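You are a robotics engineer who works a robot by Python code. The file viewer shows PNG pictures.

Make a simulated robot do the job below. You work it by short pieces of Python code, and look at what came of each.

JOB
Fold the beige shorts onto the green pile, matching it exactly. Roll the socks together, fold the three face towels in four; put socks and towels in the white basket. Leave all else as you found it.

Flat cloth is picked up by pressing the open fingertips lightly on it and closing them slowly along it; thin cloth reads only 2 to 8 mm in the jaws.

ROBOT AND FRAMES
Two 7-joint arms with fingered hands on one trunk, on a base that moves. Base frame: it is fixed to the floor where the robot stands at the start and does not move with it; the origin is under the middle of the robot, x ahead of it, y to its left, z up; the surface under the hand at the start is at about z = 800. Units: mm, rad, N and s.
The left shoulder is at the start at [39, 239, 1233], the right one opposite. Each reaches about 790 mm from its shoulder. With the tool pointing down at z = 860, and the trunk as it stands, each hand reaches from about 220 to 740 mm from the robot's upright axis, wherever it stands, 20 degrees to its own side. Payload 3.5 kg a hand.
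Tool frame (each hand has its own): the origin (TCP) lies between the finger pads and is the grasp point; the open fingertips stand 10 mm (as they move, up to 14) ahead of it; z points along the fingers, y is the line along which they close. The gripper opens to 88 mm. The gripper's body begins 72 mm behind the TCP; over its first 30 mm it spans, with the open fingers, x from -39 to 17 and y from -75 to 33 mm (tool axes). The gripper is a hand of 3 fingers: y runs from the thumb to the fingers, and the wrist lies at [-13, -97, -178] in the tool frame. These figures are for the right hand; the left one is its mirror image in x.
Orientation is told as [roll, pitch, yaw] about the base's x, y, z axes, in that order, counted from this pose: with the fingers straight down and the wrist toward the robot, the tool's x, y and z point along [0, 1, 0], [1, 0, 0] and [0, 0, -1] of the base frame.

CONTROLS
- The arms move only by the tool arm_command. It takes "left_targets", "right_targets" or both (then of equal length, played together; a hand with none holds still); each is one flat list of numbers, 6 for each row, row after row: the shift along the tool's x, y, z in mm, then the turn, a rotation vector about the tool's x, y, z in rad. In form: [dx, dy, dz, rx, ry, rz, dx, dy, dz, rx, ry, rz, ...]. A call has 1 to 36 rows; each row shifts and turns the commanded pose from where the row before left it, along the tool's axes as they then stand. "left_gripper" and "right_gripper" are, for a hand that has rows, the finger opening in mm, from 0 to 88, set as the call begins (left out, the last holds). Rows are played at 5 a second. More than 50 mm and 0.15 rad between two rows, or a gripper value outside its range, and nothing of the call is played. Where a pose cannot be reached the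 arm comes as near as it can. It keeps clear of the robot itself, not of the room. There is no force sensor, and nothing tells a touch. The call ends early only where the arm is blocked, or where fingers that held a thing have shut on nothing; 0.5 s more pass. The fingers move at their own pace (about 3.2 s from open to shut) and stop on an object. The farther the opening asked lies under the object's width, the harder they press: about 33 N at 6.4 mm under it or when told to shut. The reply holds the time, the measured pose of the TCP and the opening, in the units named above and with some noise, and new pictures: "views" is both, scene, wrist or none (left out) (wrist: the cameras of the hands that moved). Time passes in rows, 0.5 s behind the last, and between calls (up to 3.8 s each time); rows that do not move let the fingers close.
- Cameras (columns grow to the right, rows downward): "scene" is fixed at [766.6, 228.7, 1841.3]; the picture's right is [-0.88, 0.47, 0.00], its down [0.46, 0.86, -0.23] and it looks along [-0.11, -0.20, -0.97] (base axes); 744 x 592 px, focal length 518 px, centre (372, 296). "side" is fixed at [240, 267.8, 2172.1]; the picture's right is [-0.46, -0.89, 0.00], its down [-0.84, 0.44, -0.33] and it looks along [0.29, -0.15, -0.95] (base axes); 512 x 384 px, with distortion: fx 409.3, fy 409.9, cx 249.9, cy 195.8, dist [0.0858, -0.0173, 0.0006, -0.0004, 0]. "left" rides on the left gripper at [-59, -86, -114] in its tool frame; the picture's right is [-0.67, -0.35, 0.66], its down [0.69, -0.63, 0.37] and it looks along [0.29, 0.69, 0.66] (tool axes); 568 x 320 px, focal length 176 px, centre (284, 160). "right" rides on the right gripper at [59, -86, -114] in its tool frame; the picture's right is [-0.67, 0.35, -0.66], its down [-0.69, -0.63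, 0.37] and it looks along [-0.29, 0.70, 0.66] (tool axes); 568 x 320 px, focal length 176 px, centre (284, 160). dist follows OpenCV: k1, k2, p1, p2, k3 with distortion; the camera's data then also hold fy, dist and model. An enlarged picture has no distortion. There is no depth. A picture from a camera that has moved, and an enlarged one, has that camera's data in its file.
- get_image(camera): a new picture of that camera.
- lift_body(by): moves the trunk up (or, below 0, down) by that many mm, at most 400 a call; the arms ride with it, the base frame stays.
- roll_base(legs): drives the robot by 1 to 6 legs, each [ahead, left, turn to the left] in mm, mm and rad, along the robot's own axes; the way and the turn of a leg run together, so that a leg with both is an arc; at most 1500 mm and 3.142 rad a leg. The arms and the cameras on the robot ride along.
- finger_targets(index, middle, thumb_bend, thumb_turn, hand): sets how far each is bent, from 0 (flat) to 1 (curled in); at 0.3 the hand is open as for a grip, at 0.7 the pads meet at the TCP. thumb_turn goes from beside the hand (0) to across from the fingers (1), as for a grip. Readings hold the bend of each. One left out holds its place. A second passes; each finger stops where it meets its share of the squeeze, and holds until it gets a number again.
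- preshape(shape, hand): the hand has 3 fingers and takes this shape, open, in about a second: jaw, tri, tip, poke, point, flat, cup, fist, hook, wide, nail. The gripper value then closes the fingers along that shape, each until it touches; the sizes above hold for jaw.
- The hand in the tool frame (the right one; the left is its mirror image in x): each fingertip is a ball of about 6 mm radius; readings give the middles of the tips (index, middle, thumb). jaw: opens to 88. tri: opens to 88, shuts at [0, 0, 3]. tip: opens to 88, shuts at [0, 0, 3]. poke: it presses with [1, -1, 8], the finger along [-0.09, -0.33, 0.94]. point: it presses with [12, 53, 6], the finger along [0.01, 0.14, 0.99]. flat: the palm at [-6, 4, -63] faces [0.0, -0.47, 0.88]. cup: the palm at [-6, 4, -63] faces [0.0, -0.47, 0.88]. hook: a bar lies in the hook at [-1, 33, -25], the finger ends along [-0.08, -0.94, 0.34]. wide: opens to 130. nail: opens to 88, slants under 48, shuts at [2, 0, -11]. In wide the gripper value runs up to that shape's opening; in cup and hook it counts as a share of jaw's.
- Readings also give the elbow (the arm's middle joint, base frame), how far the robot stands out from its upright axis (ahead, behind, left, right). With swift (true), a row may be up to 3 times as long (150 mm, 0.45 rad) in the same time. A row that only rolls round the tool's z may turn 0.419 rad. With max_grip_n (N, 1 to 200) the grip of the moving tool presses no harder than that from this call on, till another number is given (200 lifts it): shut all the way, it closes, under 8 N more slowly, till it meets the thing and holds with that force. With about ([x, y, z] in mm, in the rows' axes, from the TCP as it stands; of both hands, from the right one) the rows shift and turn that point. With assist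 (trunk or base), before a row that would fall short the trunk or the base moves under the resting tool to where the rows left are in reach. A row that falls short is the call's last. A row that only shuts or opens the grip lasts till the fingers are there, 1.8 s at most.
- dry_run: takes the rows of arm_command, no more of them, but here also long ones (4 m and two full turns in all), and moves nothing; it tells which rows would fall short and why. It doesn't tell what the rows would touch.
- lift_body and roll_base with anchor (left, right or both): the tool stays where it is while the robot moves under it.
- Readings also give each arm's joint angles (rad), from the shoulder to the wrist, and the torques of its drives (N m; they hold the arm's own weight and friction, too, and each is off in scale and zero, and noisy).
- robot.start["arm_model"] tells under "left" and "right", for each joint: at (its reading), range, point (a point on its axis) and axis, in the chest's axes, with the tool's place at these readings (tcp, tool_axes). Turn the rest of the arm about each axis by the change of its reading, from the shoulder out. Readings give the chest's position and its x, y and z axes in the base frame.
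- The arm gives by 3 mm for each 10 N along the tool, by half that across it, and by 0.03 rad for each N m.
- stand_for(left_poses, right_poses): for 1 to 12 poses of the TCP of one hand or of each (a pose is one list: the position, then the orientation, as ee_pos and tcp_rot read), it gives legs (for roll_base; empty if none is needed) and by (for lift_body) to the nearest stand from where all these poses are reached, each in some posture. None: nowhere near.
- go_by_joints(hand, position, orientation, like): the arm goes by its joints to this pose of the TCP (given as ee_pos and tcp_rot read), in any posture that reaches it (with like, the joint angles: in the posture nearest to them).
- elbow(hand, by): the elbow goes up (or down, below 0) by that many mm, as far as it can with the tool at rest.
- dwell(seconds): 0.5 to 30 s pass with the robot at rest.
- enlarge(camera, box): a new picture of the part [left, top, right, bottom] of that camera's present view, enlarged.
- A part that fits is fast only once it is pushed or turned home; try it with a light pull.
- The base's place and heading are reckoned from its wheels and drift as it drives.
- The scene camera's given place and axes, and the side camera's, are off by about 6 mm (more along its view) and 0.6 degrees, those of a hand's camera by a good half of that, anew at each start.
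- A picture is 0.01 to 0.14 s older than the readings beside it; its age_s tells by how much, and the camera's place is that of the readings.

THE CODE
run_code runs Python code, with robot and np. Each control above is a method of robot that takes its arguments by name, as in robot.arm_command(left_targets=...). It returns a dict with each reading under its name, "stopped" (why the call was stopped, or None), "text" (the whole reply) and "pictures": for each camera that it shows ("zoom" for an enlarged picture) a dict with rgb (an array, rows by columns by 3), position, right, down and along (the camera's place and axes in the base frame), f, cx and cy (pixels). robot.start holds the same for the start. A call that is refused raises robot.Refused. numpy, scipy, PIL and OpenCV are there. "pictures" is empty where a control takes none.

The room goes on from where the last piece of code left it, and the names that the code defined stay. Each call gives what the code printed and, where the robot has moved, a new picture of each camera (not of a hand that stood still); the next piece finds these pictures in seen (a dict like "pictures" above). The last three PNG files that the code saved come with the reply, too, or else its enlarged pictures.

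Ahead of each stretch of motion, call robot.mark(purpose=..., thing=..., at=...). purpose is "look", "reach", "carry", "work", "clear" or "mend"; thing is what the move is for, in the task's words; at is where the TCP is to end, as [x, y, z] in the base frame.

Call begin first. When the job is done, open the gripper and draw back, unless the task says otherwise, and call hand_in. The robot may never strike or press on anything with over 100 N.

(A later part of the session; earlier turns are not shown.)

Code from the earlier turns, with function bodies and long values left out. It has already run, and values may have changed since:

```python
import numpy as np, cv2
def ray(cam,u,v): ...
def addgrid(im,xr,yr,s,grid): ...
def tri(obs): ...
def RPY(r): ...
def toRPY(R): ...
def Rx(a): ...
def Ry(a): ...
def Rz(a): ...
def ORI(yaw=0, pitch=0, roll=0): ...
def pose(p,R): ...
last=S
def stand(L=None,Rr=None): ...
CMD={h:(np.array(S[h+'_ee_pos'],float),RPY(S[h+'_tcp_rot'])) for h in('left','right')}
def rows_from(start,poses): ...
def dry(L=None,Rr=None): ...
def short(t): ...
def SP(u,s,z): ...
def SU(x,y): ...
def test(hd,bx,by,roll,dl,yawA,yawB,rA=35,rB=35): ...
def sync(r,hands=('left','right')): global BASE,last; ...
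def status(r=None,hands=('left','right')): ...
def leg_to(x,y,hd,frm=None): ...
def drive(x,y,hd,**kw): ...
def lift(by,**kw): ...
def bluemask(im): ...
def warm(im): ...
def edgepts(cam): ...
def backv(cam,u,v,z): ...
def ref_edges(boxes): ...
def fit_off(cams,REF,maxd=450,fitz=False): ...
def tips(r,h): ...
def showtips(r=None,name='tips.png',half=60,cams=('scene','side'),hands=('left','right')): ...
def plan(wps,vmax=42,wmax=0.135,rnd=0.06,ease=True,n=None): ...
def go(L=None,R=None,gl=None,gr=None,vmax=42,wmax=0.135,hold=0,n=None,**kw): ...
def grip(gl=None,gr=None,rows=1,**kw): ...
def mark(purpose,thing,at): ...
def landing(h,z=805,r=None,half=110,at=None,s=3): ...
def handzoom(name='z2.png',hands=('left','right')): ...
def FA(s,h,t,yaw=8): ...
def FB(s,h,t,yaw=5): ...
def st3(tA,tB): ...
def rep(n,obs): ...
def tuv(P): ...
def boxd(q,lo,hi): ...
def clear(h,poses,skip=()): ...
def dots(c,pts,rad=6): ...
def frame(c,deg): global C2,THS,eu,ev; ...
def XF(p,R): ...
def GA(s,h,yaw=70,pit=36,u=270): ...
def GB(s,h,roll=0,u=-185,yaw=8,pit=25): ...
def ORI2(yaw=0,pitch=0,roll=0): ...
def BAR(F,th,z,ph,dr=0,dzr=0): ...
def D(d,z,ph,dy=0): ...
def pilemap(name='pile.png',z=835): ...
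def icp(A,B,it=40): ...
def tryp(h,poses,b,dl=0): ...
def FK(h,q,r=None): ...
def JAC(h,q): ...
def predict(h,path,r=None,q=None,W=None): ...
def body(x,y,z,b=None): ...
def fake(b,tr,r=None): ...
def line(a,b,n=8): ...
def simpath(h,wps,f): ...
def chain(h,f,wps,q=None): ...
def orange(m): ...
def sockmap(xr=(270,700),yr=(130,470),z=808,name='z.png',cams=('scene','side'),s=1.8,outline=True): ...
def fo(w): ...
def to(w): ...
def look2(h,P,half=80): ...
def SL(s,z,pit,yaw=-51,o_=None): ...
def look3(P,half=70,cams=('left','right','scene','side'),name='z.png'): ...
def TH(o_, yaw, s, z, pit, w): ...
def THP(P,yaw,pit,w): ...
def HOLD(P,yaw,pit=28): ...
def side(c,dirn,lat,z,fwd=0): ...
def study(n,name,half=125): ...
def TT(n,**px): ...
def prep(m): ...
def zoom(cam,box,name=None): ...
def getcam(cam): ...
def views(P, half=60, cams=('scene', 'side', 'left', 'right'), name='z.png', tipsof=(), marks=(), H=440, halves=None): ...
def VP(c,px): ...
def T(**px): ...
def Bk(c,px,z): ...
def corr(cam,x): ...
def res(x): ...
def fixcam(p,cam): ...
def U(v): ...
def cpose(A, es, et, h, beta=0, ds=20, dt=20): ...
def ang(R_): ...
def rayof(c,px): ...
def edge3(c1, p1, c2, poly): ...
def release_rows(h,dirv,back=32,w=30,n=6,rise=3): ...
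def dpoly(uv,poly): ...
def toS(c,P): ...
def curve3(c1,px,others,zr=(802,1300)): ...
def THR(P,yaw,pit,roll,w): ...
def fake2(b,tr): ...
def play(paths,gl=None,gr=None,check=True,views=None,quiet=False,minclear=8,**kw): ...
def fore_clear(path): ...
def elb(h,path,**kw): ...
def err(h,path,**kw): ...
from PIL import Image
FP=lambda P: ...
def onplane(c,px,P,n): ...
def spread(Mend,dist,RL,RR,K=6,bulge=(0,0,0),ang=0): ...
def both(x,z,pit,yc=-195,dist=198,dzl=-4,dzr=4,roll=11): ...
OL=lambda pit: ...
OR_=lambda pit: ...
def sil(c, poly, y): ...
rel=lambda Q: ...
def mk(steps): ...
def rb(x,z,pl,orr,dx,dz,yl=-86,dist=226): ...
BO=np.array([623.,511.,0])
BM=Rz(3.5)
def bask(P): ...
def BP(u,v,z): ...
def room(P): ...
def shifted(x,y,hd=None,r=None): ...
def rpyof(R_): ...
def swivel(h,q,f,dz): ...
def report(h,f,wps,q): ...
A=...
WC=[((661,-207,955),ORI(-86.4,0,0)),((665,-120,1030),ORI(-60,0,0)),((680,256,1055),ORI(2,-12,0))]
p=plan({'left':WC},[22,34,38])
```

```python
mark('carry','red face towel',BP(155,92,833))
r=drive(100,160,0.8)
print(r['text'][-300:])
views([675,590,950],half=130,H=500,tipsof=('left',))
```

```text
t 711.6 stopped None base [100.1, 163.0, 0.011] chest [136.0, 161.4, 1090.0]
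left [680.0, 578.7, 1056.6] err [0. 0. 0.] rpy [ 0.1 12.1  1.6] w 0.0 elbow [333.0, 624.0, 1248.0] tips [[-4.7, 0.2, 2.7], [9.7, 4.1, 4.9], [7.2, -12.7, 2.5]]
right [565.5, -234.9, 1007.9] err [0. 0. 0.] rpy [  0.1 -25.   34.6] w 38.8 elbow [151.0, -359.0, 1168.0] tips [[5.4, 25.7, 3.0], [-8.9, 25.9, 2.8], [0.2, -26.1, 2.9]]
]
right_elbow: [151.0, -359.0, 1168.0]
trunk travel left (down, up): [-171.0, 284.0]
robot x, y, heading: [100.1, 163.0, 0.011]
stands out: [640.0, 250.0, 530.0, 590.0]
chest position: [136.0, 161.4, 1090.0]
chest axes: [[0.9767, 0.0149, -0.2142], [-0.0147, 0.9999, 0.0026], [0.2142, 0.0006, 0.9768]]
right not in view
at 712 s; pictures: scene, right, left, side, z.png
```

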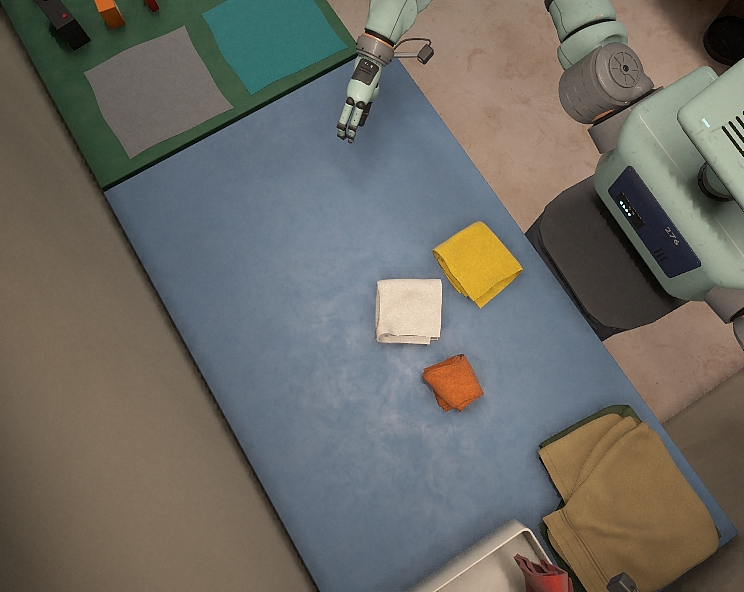

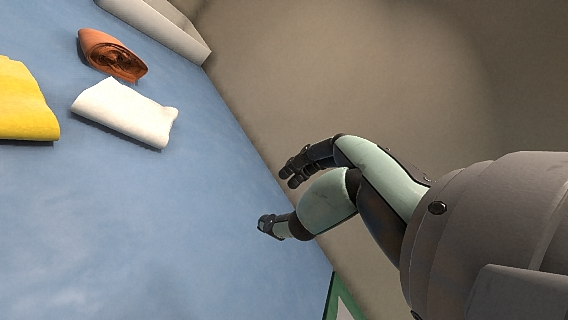

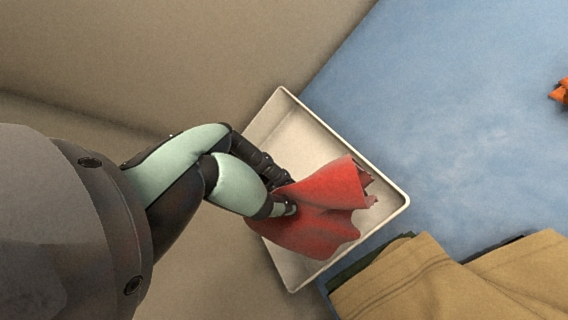

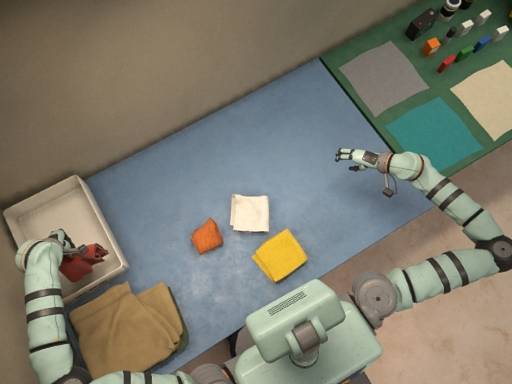

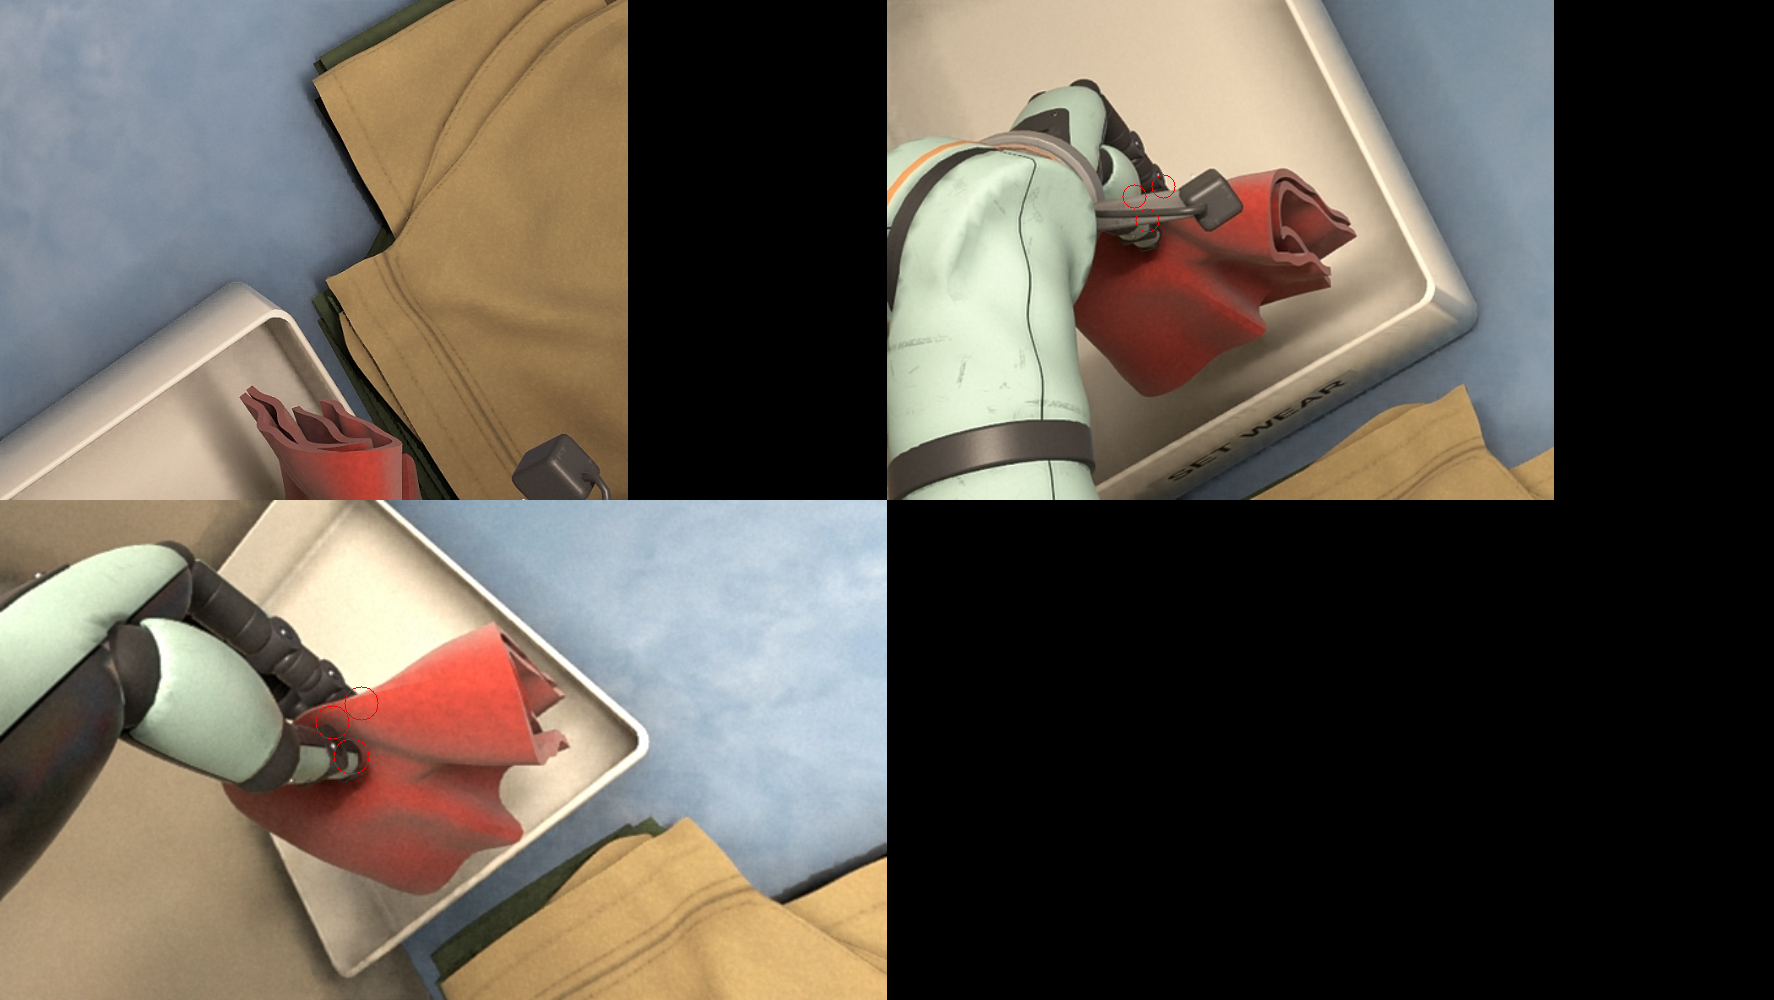

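```python
print('rim NR',Bk('left',(645,742),877),'rim NL',Bk('left',(346,974),877),'expected',BP(3,3,877).round(),BP(3,247,877).round())
print('finger-side corner',T(scene=(250,388),side=(1355,232),left=(563,695)))
print('thumb-side corner',T(scene=(330,402),side=(1329,278),left=(568,742)))
print('wave',T(side=(1265,332),left=(521,833)),'left corner',T(side=(1152,395),left=(430,893)))
print('fold right end',T(side=(1283,170),left=(493,623)))
print(tips(last,'left').round())
```

```text
rim NR [631.2 514.5 877. ] rim NL [614.6 761.  877. ] expected [626. 514. 877.] [611. 758. 877.]
finger-side corner (array([666.5, 529.5, 913.9]), [1.0, 3.2, 3.1])
thumb-side corner (array([639.1, 541.5, 953.5]), [2.1, 4.5, 6.2])
wave (array([625.9, 583.2, 948.5]), [0.2, 0.2]) left corner (array([627. , 649.1, 930.6]), [1.5, 1.5])
fold right end (array([ 672.2,  525.6, 1038.5]), [4.8, 4.8])
[[ 680.  574. 1054.]
 [ 683.  588. 1051.]
 [ 667.  586. 1057.]]
at 712 s; pictures: none, as the robot has not moved
```

```python
V=88
A=[(BP(80,V,1000),ORI(3.5,-18,0)),(BP(82,V,953),ORI(3.5,-20,0)),(BP(126,V,918),ORI(3.5,-18,0)),(BP(160,V,878),ORI(3.5,-12,0)),(BP(188,V,838),ORI(3.5,-6,0))]
p=plan({'left':A},[24,18,26,22,16],0.1); print(len(p['left']),err('left',p['left']),elb('left',p['left']),clear('left',p['left'],skip=('table',)))
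print(np.array([q for q,_ in predict('left',p['left'])])[-1].round(2), dry(L=p['left']+line(A[-1],(BP(203,V,836),ORI(3.5,-1,0))))[:200])
```

```text
15 0.4 ('elbow end', [457.0, 545.0, 1089.0], 'q', [1.62, 0.91, -1.92, 0.51, 2.52, -0.87, 0.06], 'min clear', [('wallL', (64, 0, 'elbow')), ('basket', (120, 14, 'w'))]) (64, 14, 'cam', 'basket')
[ 1.62  0.91 -1.92  0.51  2.52 -0.87  0.06] every row is in reach
left fingertips at the last pose, as now bent (base frame): [[821.0, 608.0, 832.0], [824.0, 623.0, 831.0], [807.0, 619.0, 832.0]]
at 713 s; pictures: scene, side
```

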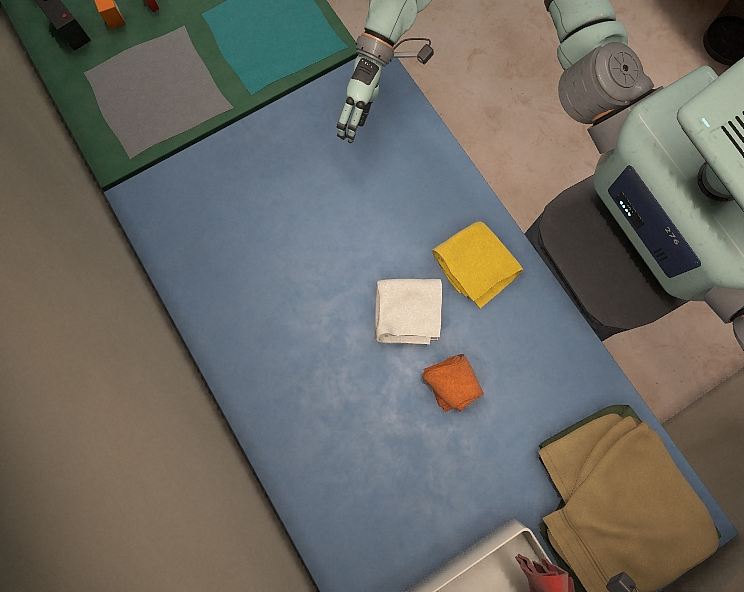

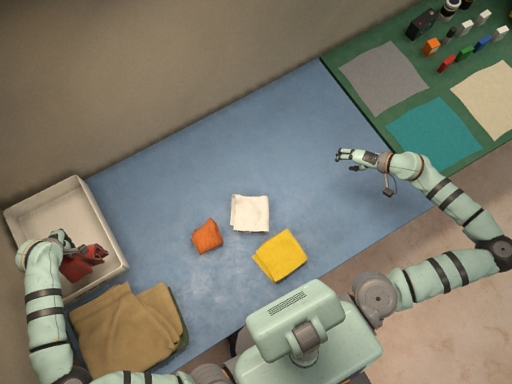

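```python
mark('carry','red face towel',A[-1][0])
r=play(p)
views([760,610,820],half=110,H=500,cams=('side','left'))
z=getcam('left'); Image.fromarray(cv2.resize(z['rgb'],None,fx=2.5,fy=2.5)).save('a.png')
```

```text
t 716.8 stopped None base [100.0, 163.1, 0.011] chest [136.2, 163.6, 1090.0]
left [806.6, 612.2, 836.7] err [ 1.3  1.9 -1.3] rpy [-0.2  6.1  3.4] w 0.0 elbow [453.0, 552.0, 1088.0] tips [[-4.7, 0.2, 2.7], [10.2, 4.1, 5.2], [7.2, -12.7, 2.5]]
at 717 s; pictures: scene, left, side, z.png, a.png
```

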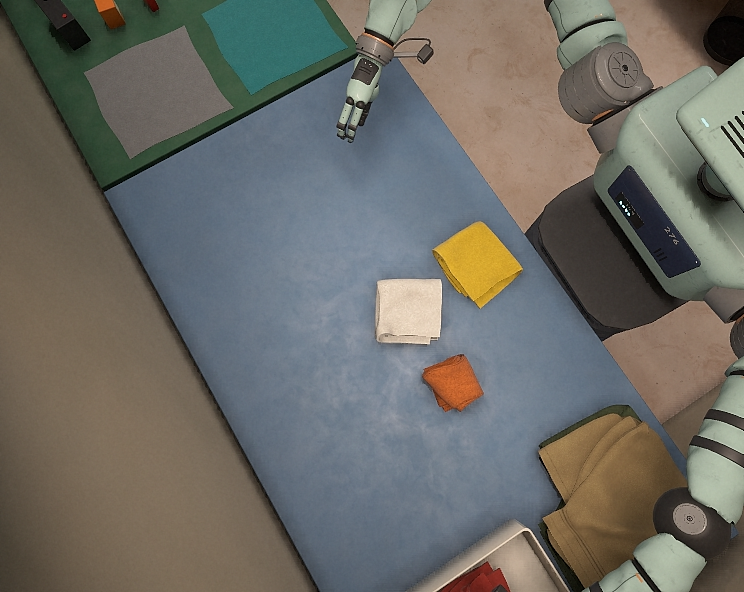

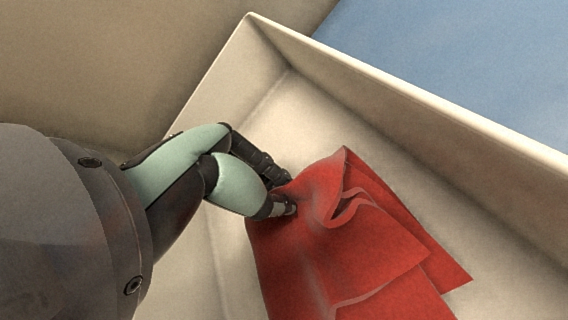

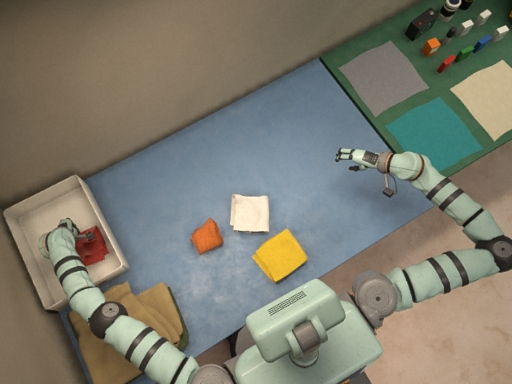

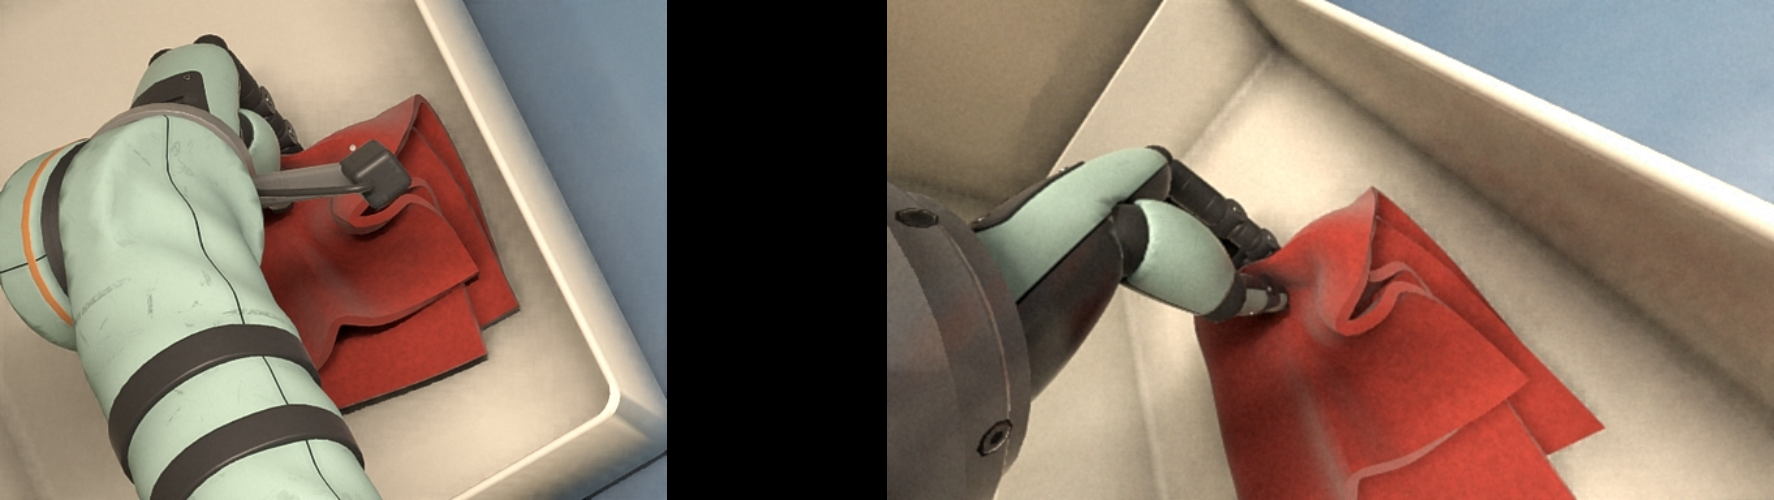

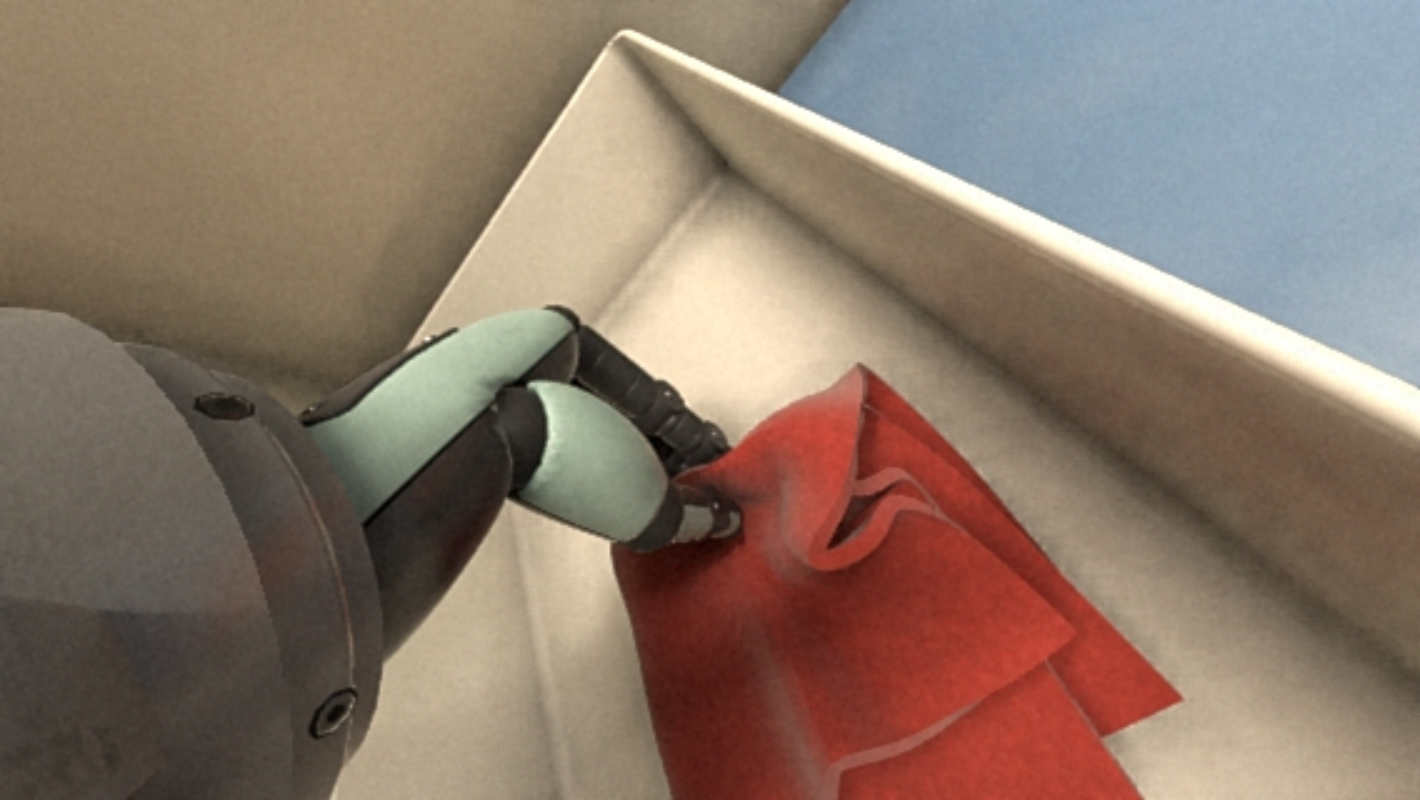

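```python
def UV(P): return (BM.T@(np.array(P)-BO)).round()
for n,Q in [('L4',T(side=(479,275),left=(1528,381))[0]),('Lbot',T(side=(519,309),left=(1605,428))[0]),('L3',Bk('side',(487,356),812)),('L3 end mid',Bk('side',(345,405),812)),('L4 end mid',Bk('side',(335,325),828)),('fold right',T(side=(419,96),left=(1373,188))[0]),('curl',T(side=(345,228),left=(1345,328))[0])]: print(n,UV(Q))
print('TCP',UV(last['left_ee_pos']))
views([740,575,820],half=70,H=500,cams=('scene','side','left'))
```

```text
L4 [107.  43. 805.]
Lbot [ 87.  36. 797.]
L3 [ 70.  55. 812.]
L3 end mid [ 82. 115. 812.]
L4 end mid [110. 101. 828.]
fold right [185.  30. 833.]
curl [156.  86. 807.]
TCP [189.  90. 837.]
at 717 s; pictures: z.png
```

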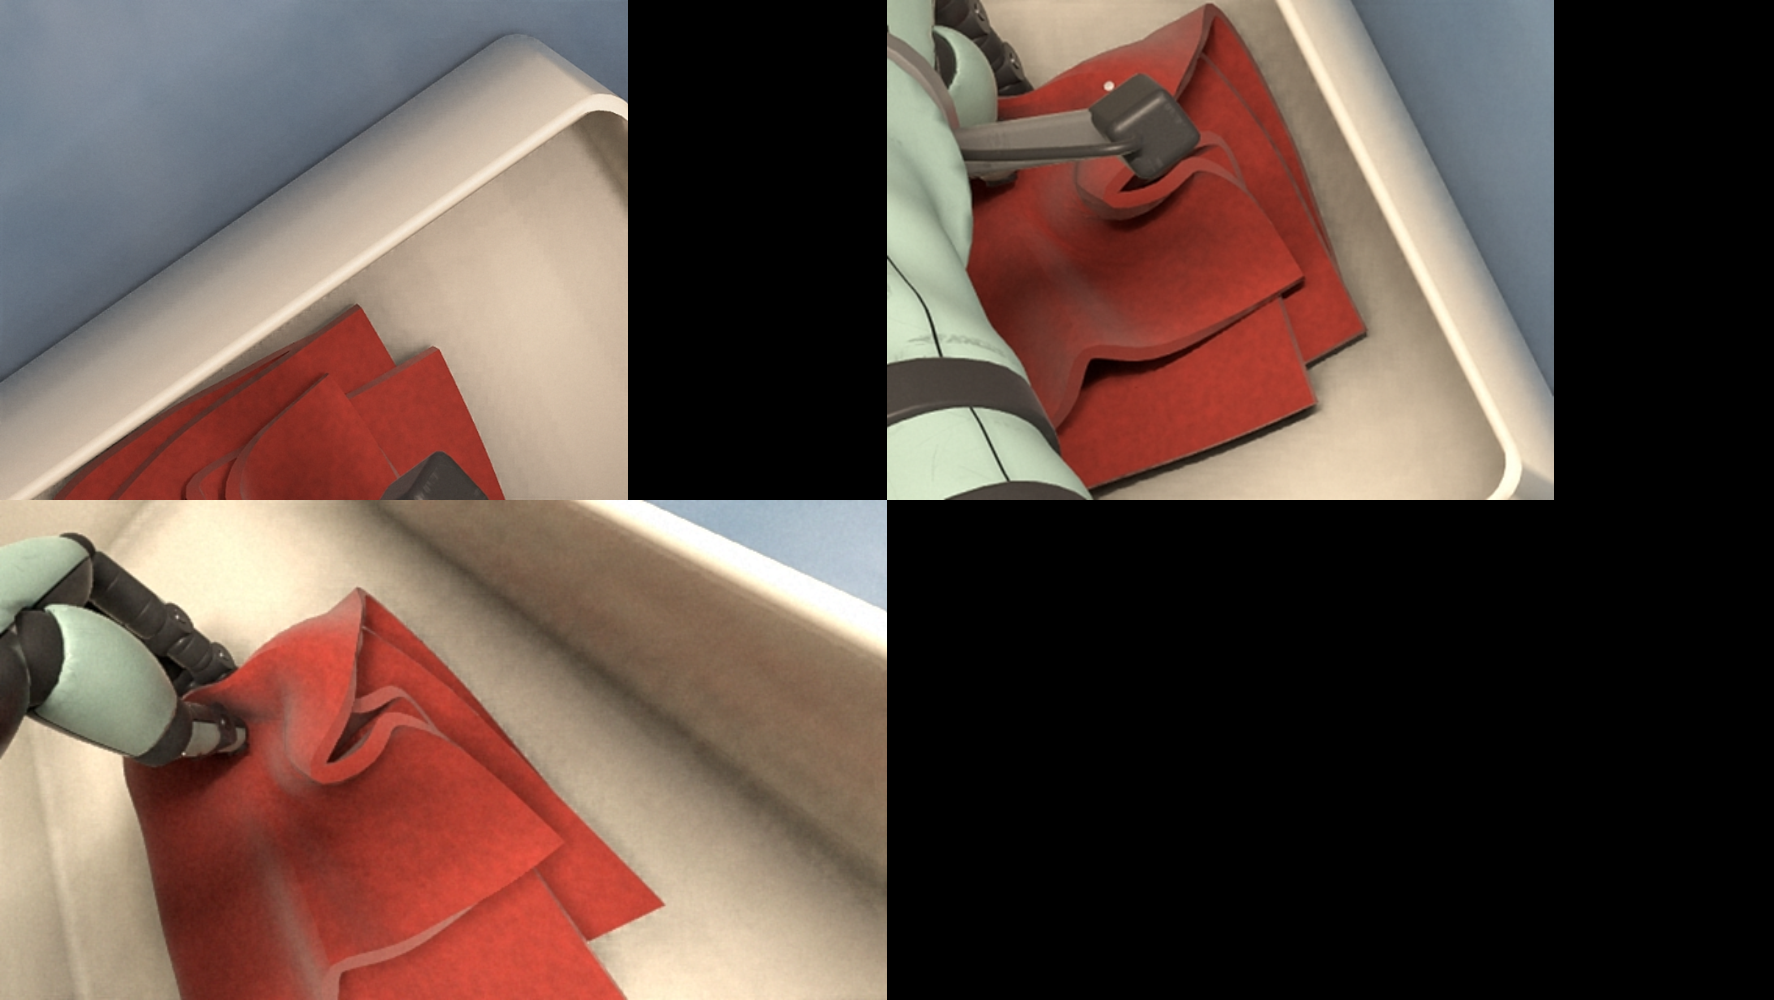

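```python
P1=(BP(194,V,833),ORI(3.5,-3,0))
th0=np.array(last['left_fingertips'][2]); T1=P1[0]+P1[1]@th0; dv=BM@np.array([1.,0,0])
pa=[]
for i in range(1,7):
    wi=min(32,6.5*max(0,i-0.3)); s=(i/6)**1.3; th=np.array([th0[0]*(1-min(1,i/3)),min(th0[1],-(6.5+wi/2)),2.5]); R_=ORI(3.5,-3+12*i/6,0)
    pa.append((T1+dv*18*s-BM@np.array([0,th0[0]*min(1,i/3),0])+[0,0,0]-R_@th,R_))
up=[(pa[-1][0]+[0,0,50],ORI(3.5,10,0)),(BP(175,40,990),ORI(-8,6,0))]
full=line(CMD['left'],P1)+pa+line(pa[-1],up[0])+line(up[0],up[1])
print(err('left',full),elb('left',full),clear('left',full,skip=('table',)),dry(L=full)[:60])
mark('carry','red face towel',P1[0]); r=go(L=[P1],vmax=10,quiet=True)
mark('clear','red face towel',up[-1][0]); r=play({'left':pa},gl=32,quiet=True)
r=go(L=up,vmax=34,gl=60)
views([760,610,820],half=120,H=500,cams=('side','left'))
```

```text
0.4 ('elbow end', [398.0, 601.0, 1194.0], 'q', [1.97, 1.26, -1.93, 1.11, 2.26, -0.75, 0.17], 'min clear', [('wallL', (85, 29, 'elbow')), ('basket', (96, 13, 'w'))]) (41, 13, 'cam', 'basket') every row is in reach
left fingertips at the last pose, as n
t 722.1 stopped None base [100.0, 163.1, 0.011] chest [136.2, 163.8, 1089.9]
left [794.6, 563.9, 988.8] err [-0.6  2.3 -1.2] rpy [-0.1 -6.  -7.8] w 58.8 elbow [393.0, 606.0, 1191.0] tips [[-4.5, 35.3, 3.1], [8.6, 36.1, 3.7], [0.9, -37.3, 1.1]]
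at 722 s; pictures: scene, left, side, z.png
```

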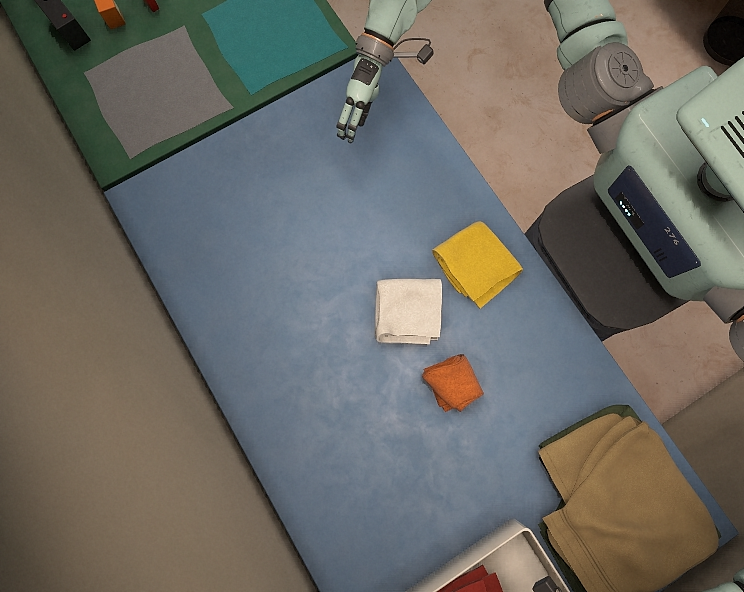

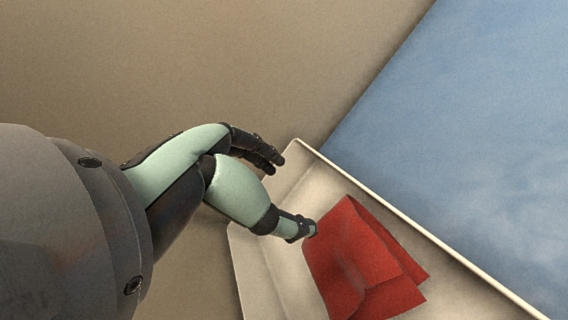

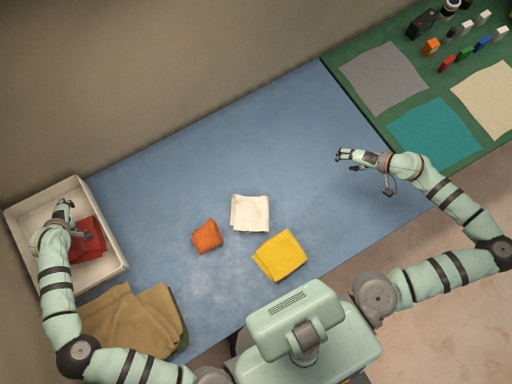

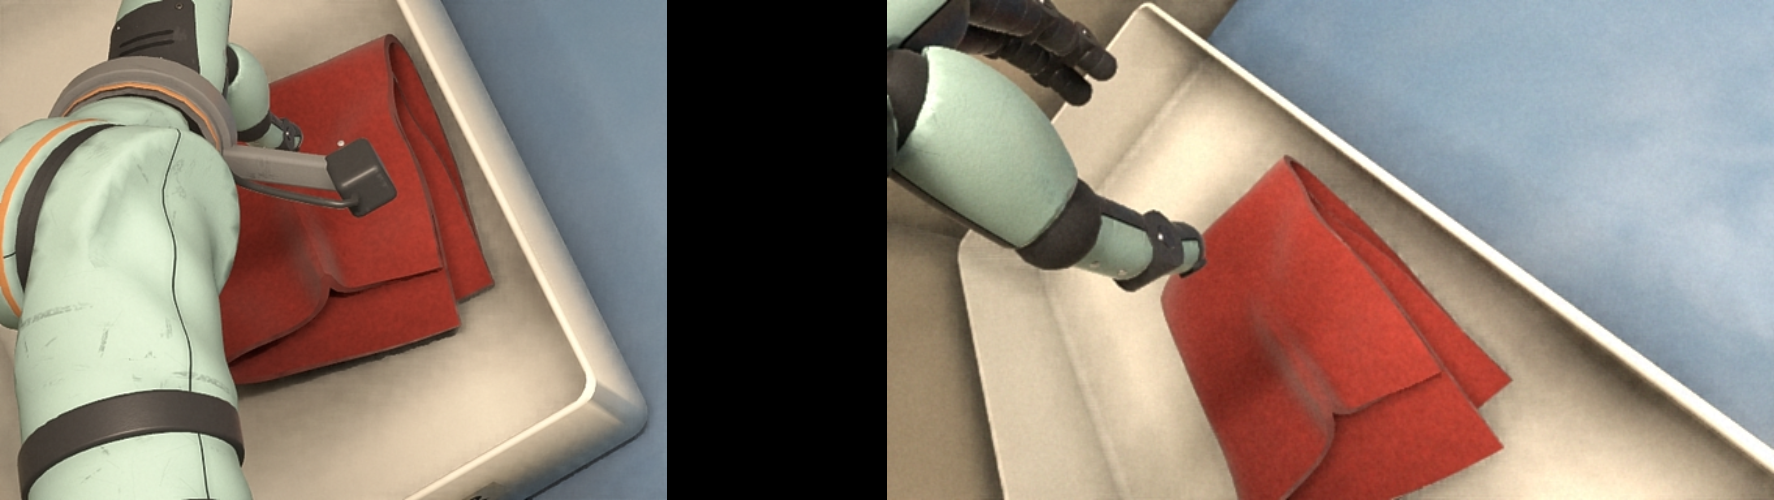

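```python
print([ (n,UV(Q).tolist()) for n,Q in [('L4',Bk('side',(441,268),820)),('L3',Bk('side',(458,328),812)),('L12',Bk('side',(493,287),808)),('foldR',Bk('side',(390,35),825)),('NL',Bk('side',(232,375),818))]])
W=[((660,330,985),ORI(-40,0,0)),((470,60,915),ORI(-80,-7,0)),((437,14,880),ORI(-85.5,-9,0))]
p=plan({'left':W},[42,42,24]); print(len(p['left']),err('left',p['left']),elb('left',p['left']))
mark('reach','yellow face towel',(437,12,816))
r=play(p,gl=58)
views([437,40,820],half=100,H=500,tipsof=('left',))
```

```text
[('L4', [109.0, 50.0, 820.0]), ('L3', [82.0, 57.0, 812.0]), ('L12', [93.0, 36.0, 808.0]), ('foldR', [225.0, 23.0, 825.0]), ('NL', [114.0, 155.0, 818.0])]
19 0.3 ('elbow end', [467.0, 330.0, 1215.0], 'q', [2.21, 0.33, -1.77, 1.83, 1.81, -0.64, 0.63], 'min clear', [('wallL', (74, 3, 'elbow')), ('yellow', (181, 18, 'w'))])
t 726.9 stopped None base [100.0, 163.1, 0.011] chest [135.5, 162.0, 1090.6]
left [437.8, 16.0, 880.3] err [0.8 2.  0.3] rpy [  0.1   8.8 -85.6] w 57.8 elbow [465.9, 335.0, 1218.0] tips [[-4.5, 35.3, 3.1], [8.8, 35.3, 3.3], [-0.6, -36.4, 1.7]]
right not in view
at 727 s; pictures: scene, left, side, z.png
```

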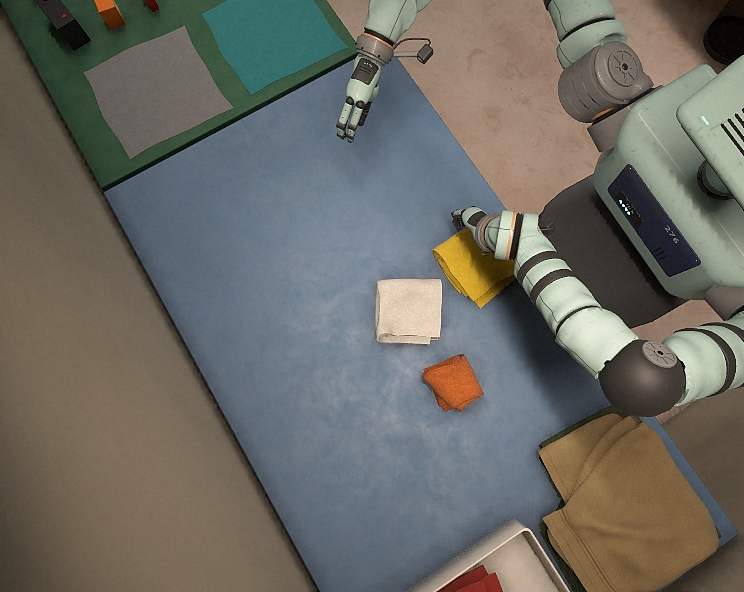

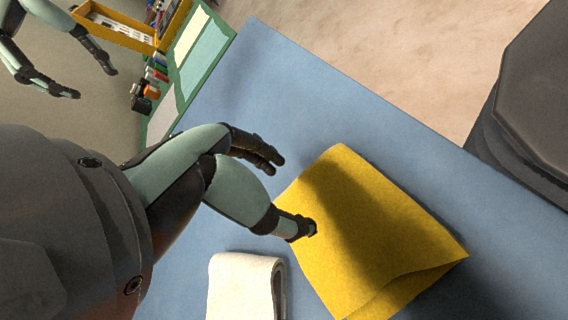

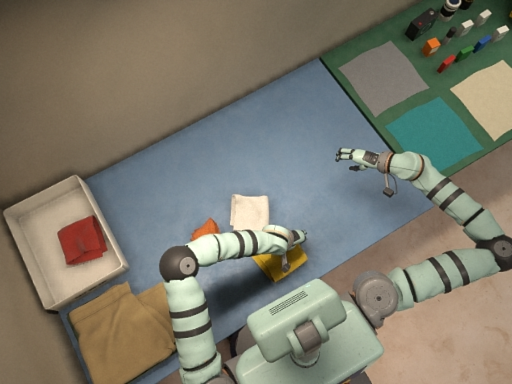

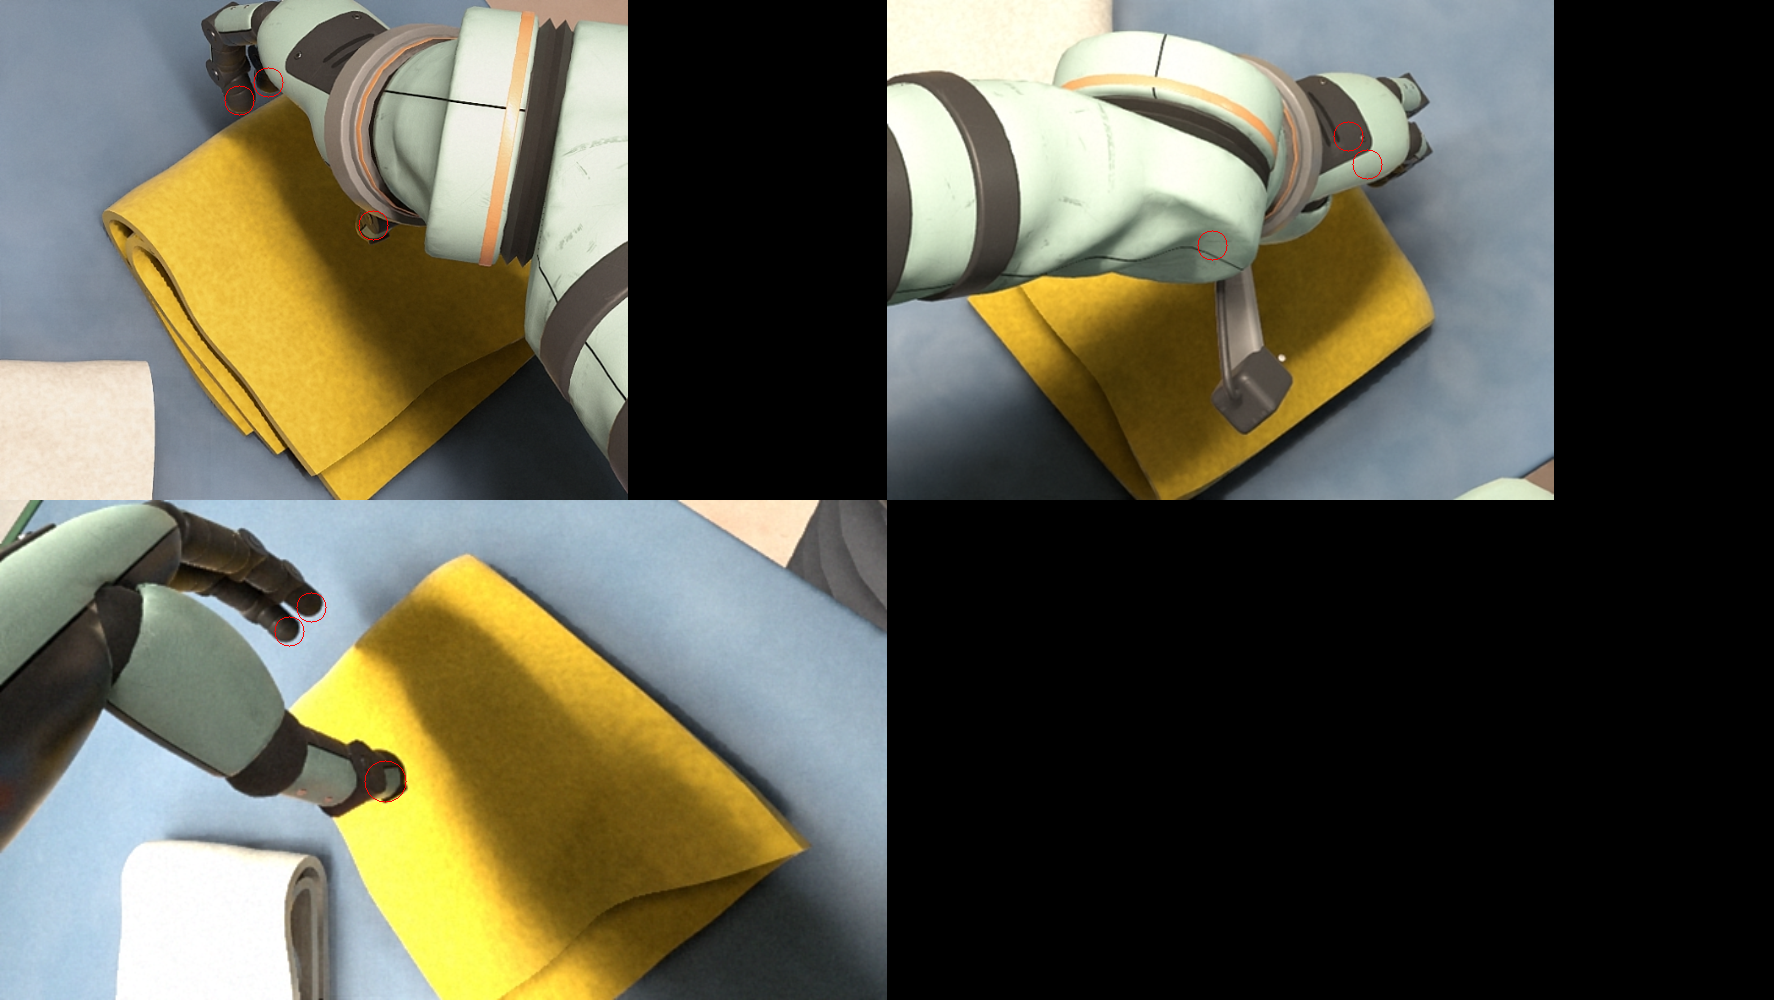

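```python
import inspect
print(last['text'][:1500])
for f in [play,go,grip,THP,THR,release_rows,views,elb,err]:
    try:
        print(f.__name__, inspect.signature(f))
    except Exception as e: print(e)
print(CMD)
views(np.array([438,30,815]),130,name='v1.png',tipsof='left')
```

```text
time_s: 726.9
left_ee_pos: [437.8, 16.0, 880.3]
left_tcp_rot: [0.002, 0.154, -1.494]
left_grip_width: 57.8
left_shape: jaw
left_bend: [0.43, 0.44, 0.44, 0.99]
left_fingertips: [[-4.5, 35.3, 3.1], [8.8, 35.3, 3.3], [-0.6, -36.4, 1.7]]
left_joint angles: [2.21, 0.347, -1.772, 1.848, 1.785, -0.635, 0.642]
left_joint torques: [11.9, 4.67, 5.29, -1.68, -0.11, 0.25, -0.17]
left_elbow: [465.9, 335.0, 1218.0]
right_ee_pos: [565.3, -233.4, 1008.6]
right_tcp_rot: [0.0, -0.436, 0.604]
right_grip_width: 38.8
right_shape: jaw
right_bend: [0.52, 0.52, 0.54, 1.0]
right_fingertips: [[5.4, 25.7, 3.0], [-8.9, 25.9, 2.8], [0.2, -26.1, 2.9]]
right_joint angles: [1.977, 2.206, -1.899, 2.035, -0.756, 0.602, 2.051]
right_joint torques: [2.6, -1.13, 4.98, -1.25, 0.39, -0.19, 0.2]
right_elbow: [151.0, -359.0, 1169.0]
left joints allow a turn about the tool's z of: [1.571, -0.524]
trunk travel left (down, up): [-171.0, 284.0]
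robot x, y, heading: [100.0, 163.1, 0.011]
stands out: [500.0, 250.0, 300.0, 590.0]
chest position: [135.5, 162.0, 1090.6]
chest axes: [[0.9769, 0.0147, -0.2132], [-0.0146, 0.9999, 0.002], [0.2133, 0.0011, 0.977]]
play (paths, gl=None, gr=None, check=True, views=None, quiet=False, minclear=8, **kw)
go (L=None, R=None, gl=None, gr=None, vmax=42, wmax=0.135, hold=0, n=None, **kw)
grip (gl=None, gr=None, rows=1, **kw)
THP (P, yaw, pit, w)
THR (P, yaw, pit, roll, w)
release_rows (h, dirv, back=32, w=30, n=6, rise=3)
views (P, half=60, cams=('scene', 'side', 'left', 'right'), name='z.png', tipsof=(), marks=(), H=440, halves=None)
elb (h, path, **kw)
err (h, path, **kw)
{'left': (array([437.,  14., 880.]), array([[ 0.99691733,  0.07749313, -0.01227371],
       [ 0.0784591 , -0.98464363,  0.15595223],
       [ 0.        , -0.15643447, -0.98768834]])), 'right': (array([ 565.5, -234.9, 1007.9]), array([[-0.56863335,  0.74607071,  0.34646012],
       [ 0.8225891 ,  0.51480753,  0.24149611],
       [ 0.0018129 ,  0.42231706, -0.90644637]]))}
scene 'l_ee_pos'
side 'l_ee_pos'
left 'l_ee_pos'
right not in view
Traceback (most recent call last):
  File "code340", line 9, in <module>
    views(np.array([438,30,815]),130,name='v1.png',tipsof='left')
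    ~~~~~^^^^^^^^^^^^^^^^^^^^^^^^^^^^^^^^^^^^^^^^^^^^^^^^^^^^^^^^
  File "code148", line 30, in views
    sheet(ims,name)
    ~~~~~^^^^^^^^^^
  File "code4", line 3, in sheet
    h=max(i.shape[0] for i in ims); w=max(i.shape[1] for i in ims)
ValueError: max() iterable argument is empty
at 727 s; pictures: 2917_zoom.png, 2919_zoom.png, 2921_zoom.png
```

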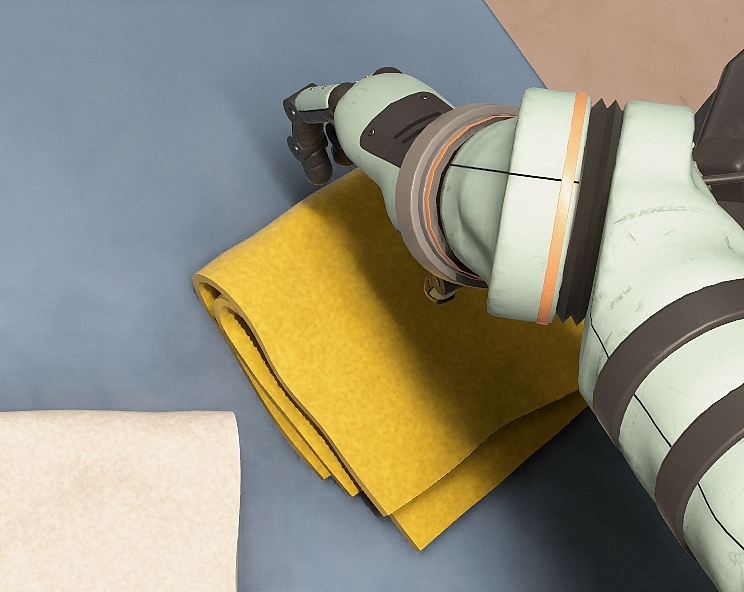

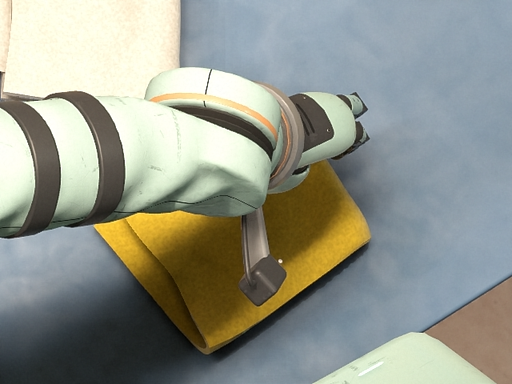

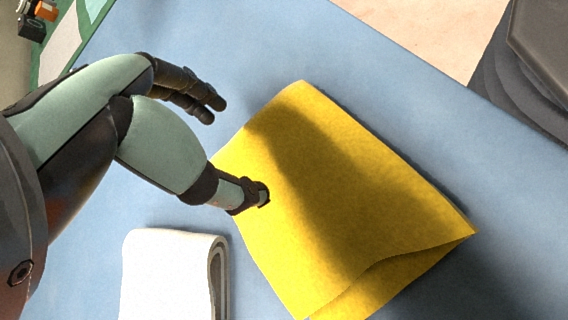

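```python
Rg=ORI(-85.5,-9,0)
Pg=np.array([437,8.5,816.5])
pth=line(CMD['left'],(Pg,Rg))
print(elb('left',pth)); print(err('left',pth))
mark('reach','yellow face towel',Pg)
go(L=[(np.array([437,9.0,850]),Rg),(Pg,Rg)],vmax=25)
print(tips(last,'left'))
views(np.array([438,20,815]),110,name='v1.png',tipsof=('left',))
```

```text
('elbow end', [474.0, 309.0, 1174.0], 'q', [2.1, 0.23, -1.86, 1.76, 1.58, -0.56, 0.73], 'min clear', [('yellow', (117, 7, 'w')), ('white', (142, 7, 'w'))])
0.2
t 728.3 stopped None base [100.0, 163.1, 0.011] chest [134.8, 162.0, 1091.1]
left [437.7, 9.6, 818.1] err [0.7 1.1 1.6] rpy [  0.1   8.7 -85.6] w 57.5 elbow [472.0, 312.0, 1179.0] tips [[-4.5, 35.3, 3.1], [8.7, 34.1, 3.3], [-0.6, -36.4, 1.7]]
[[435.86035861 -25.06556122 809.68188949]
 [448.92880537 -22.84394082 809.69198989]
 [434.3249564   45.68532472 821.92993745]]
right not in view
at 728 s; pictures: scene, left, side, v1.png
```

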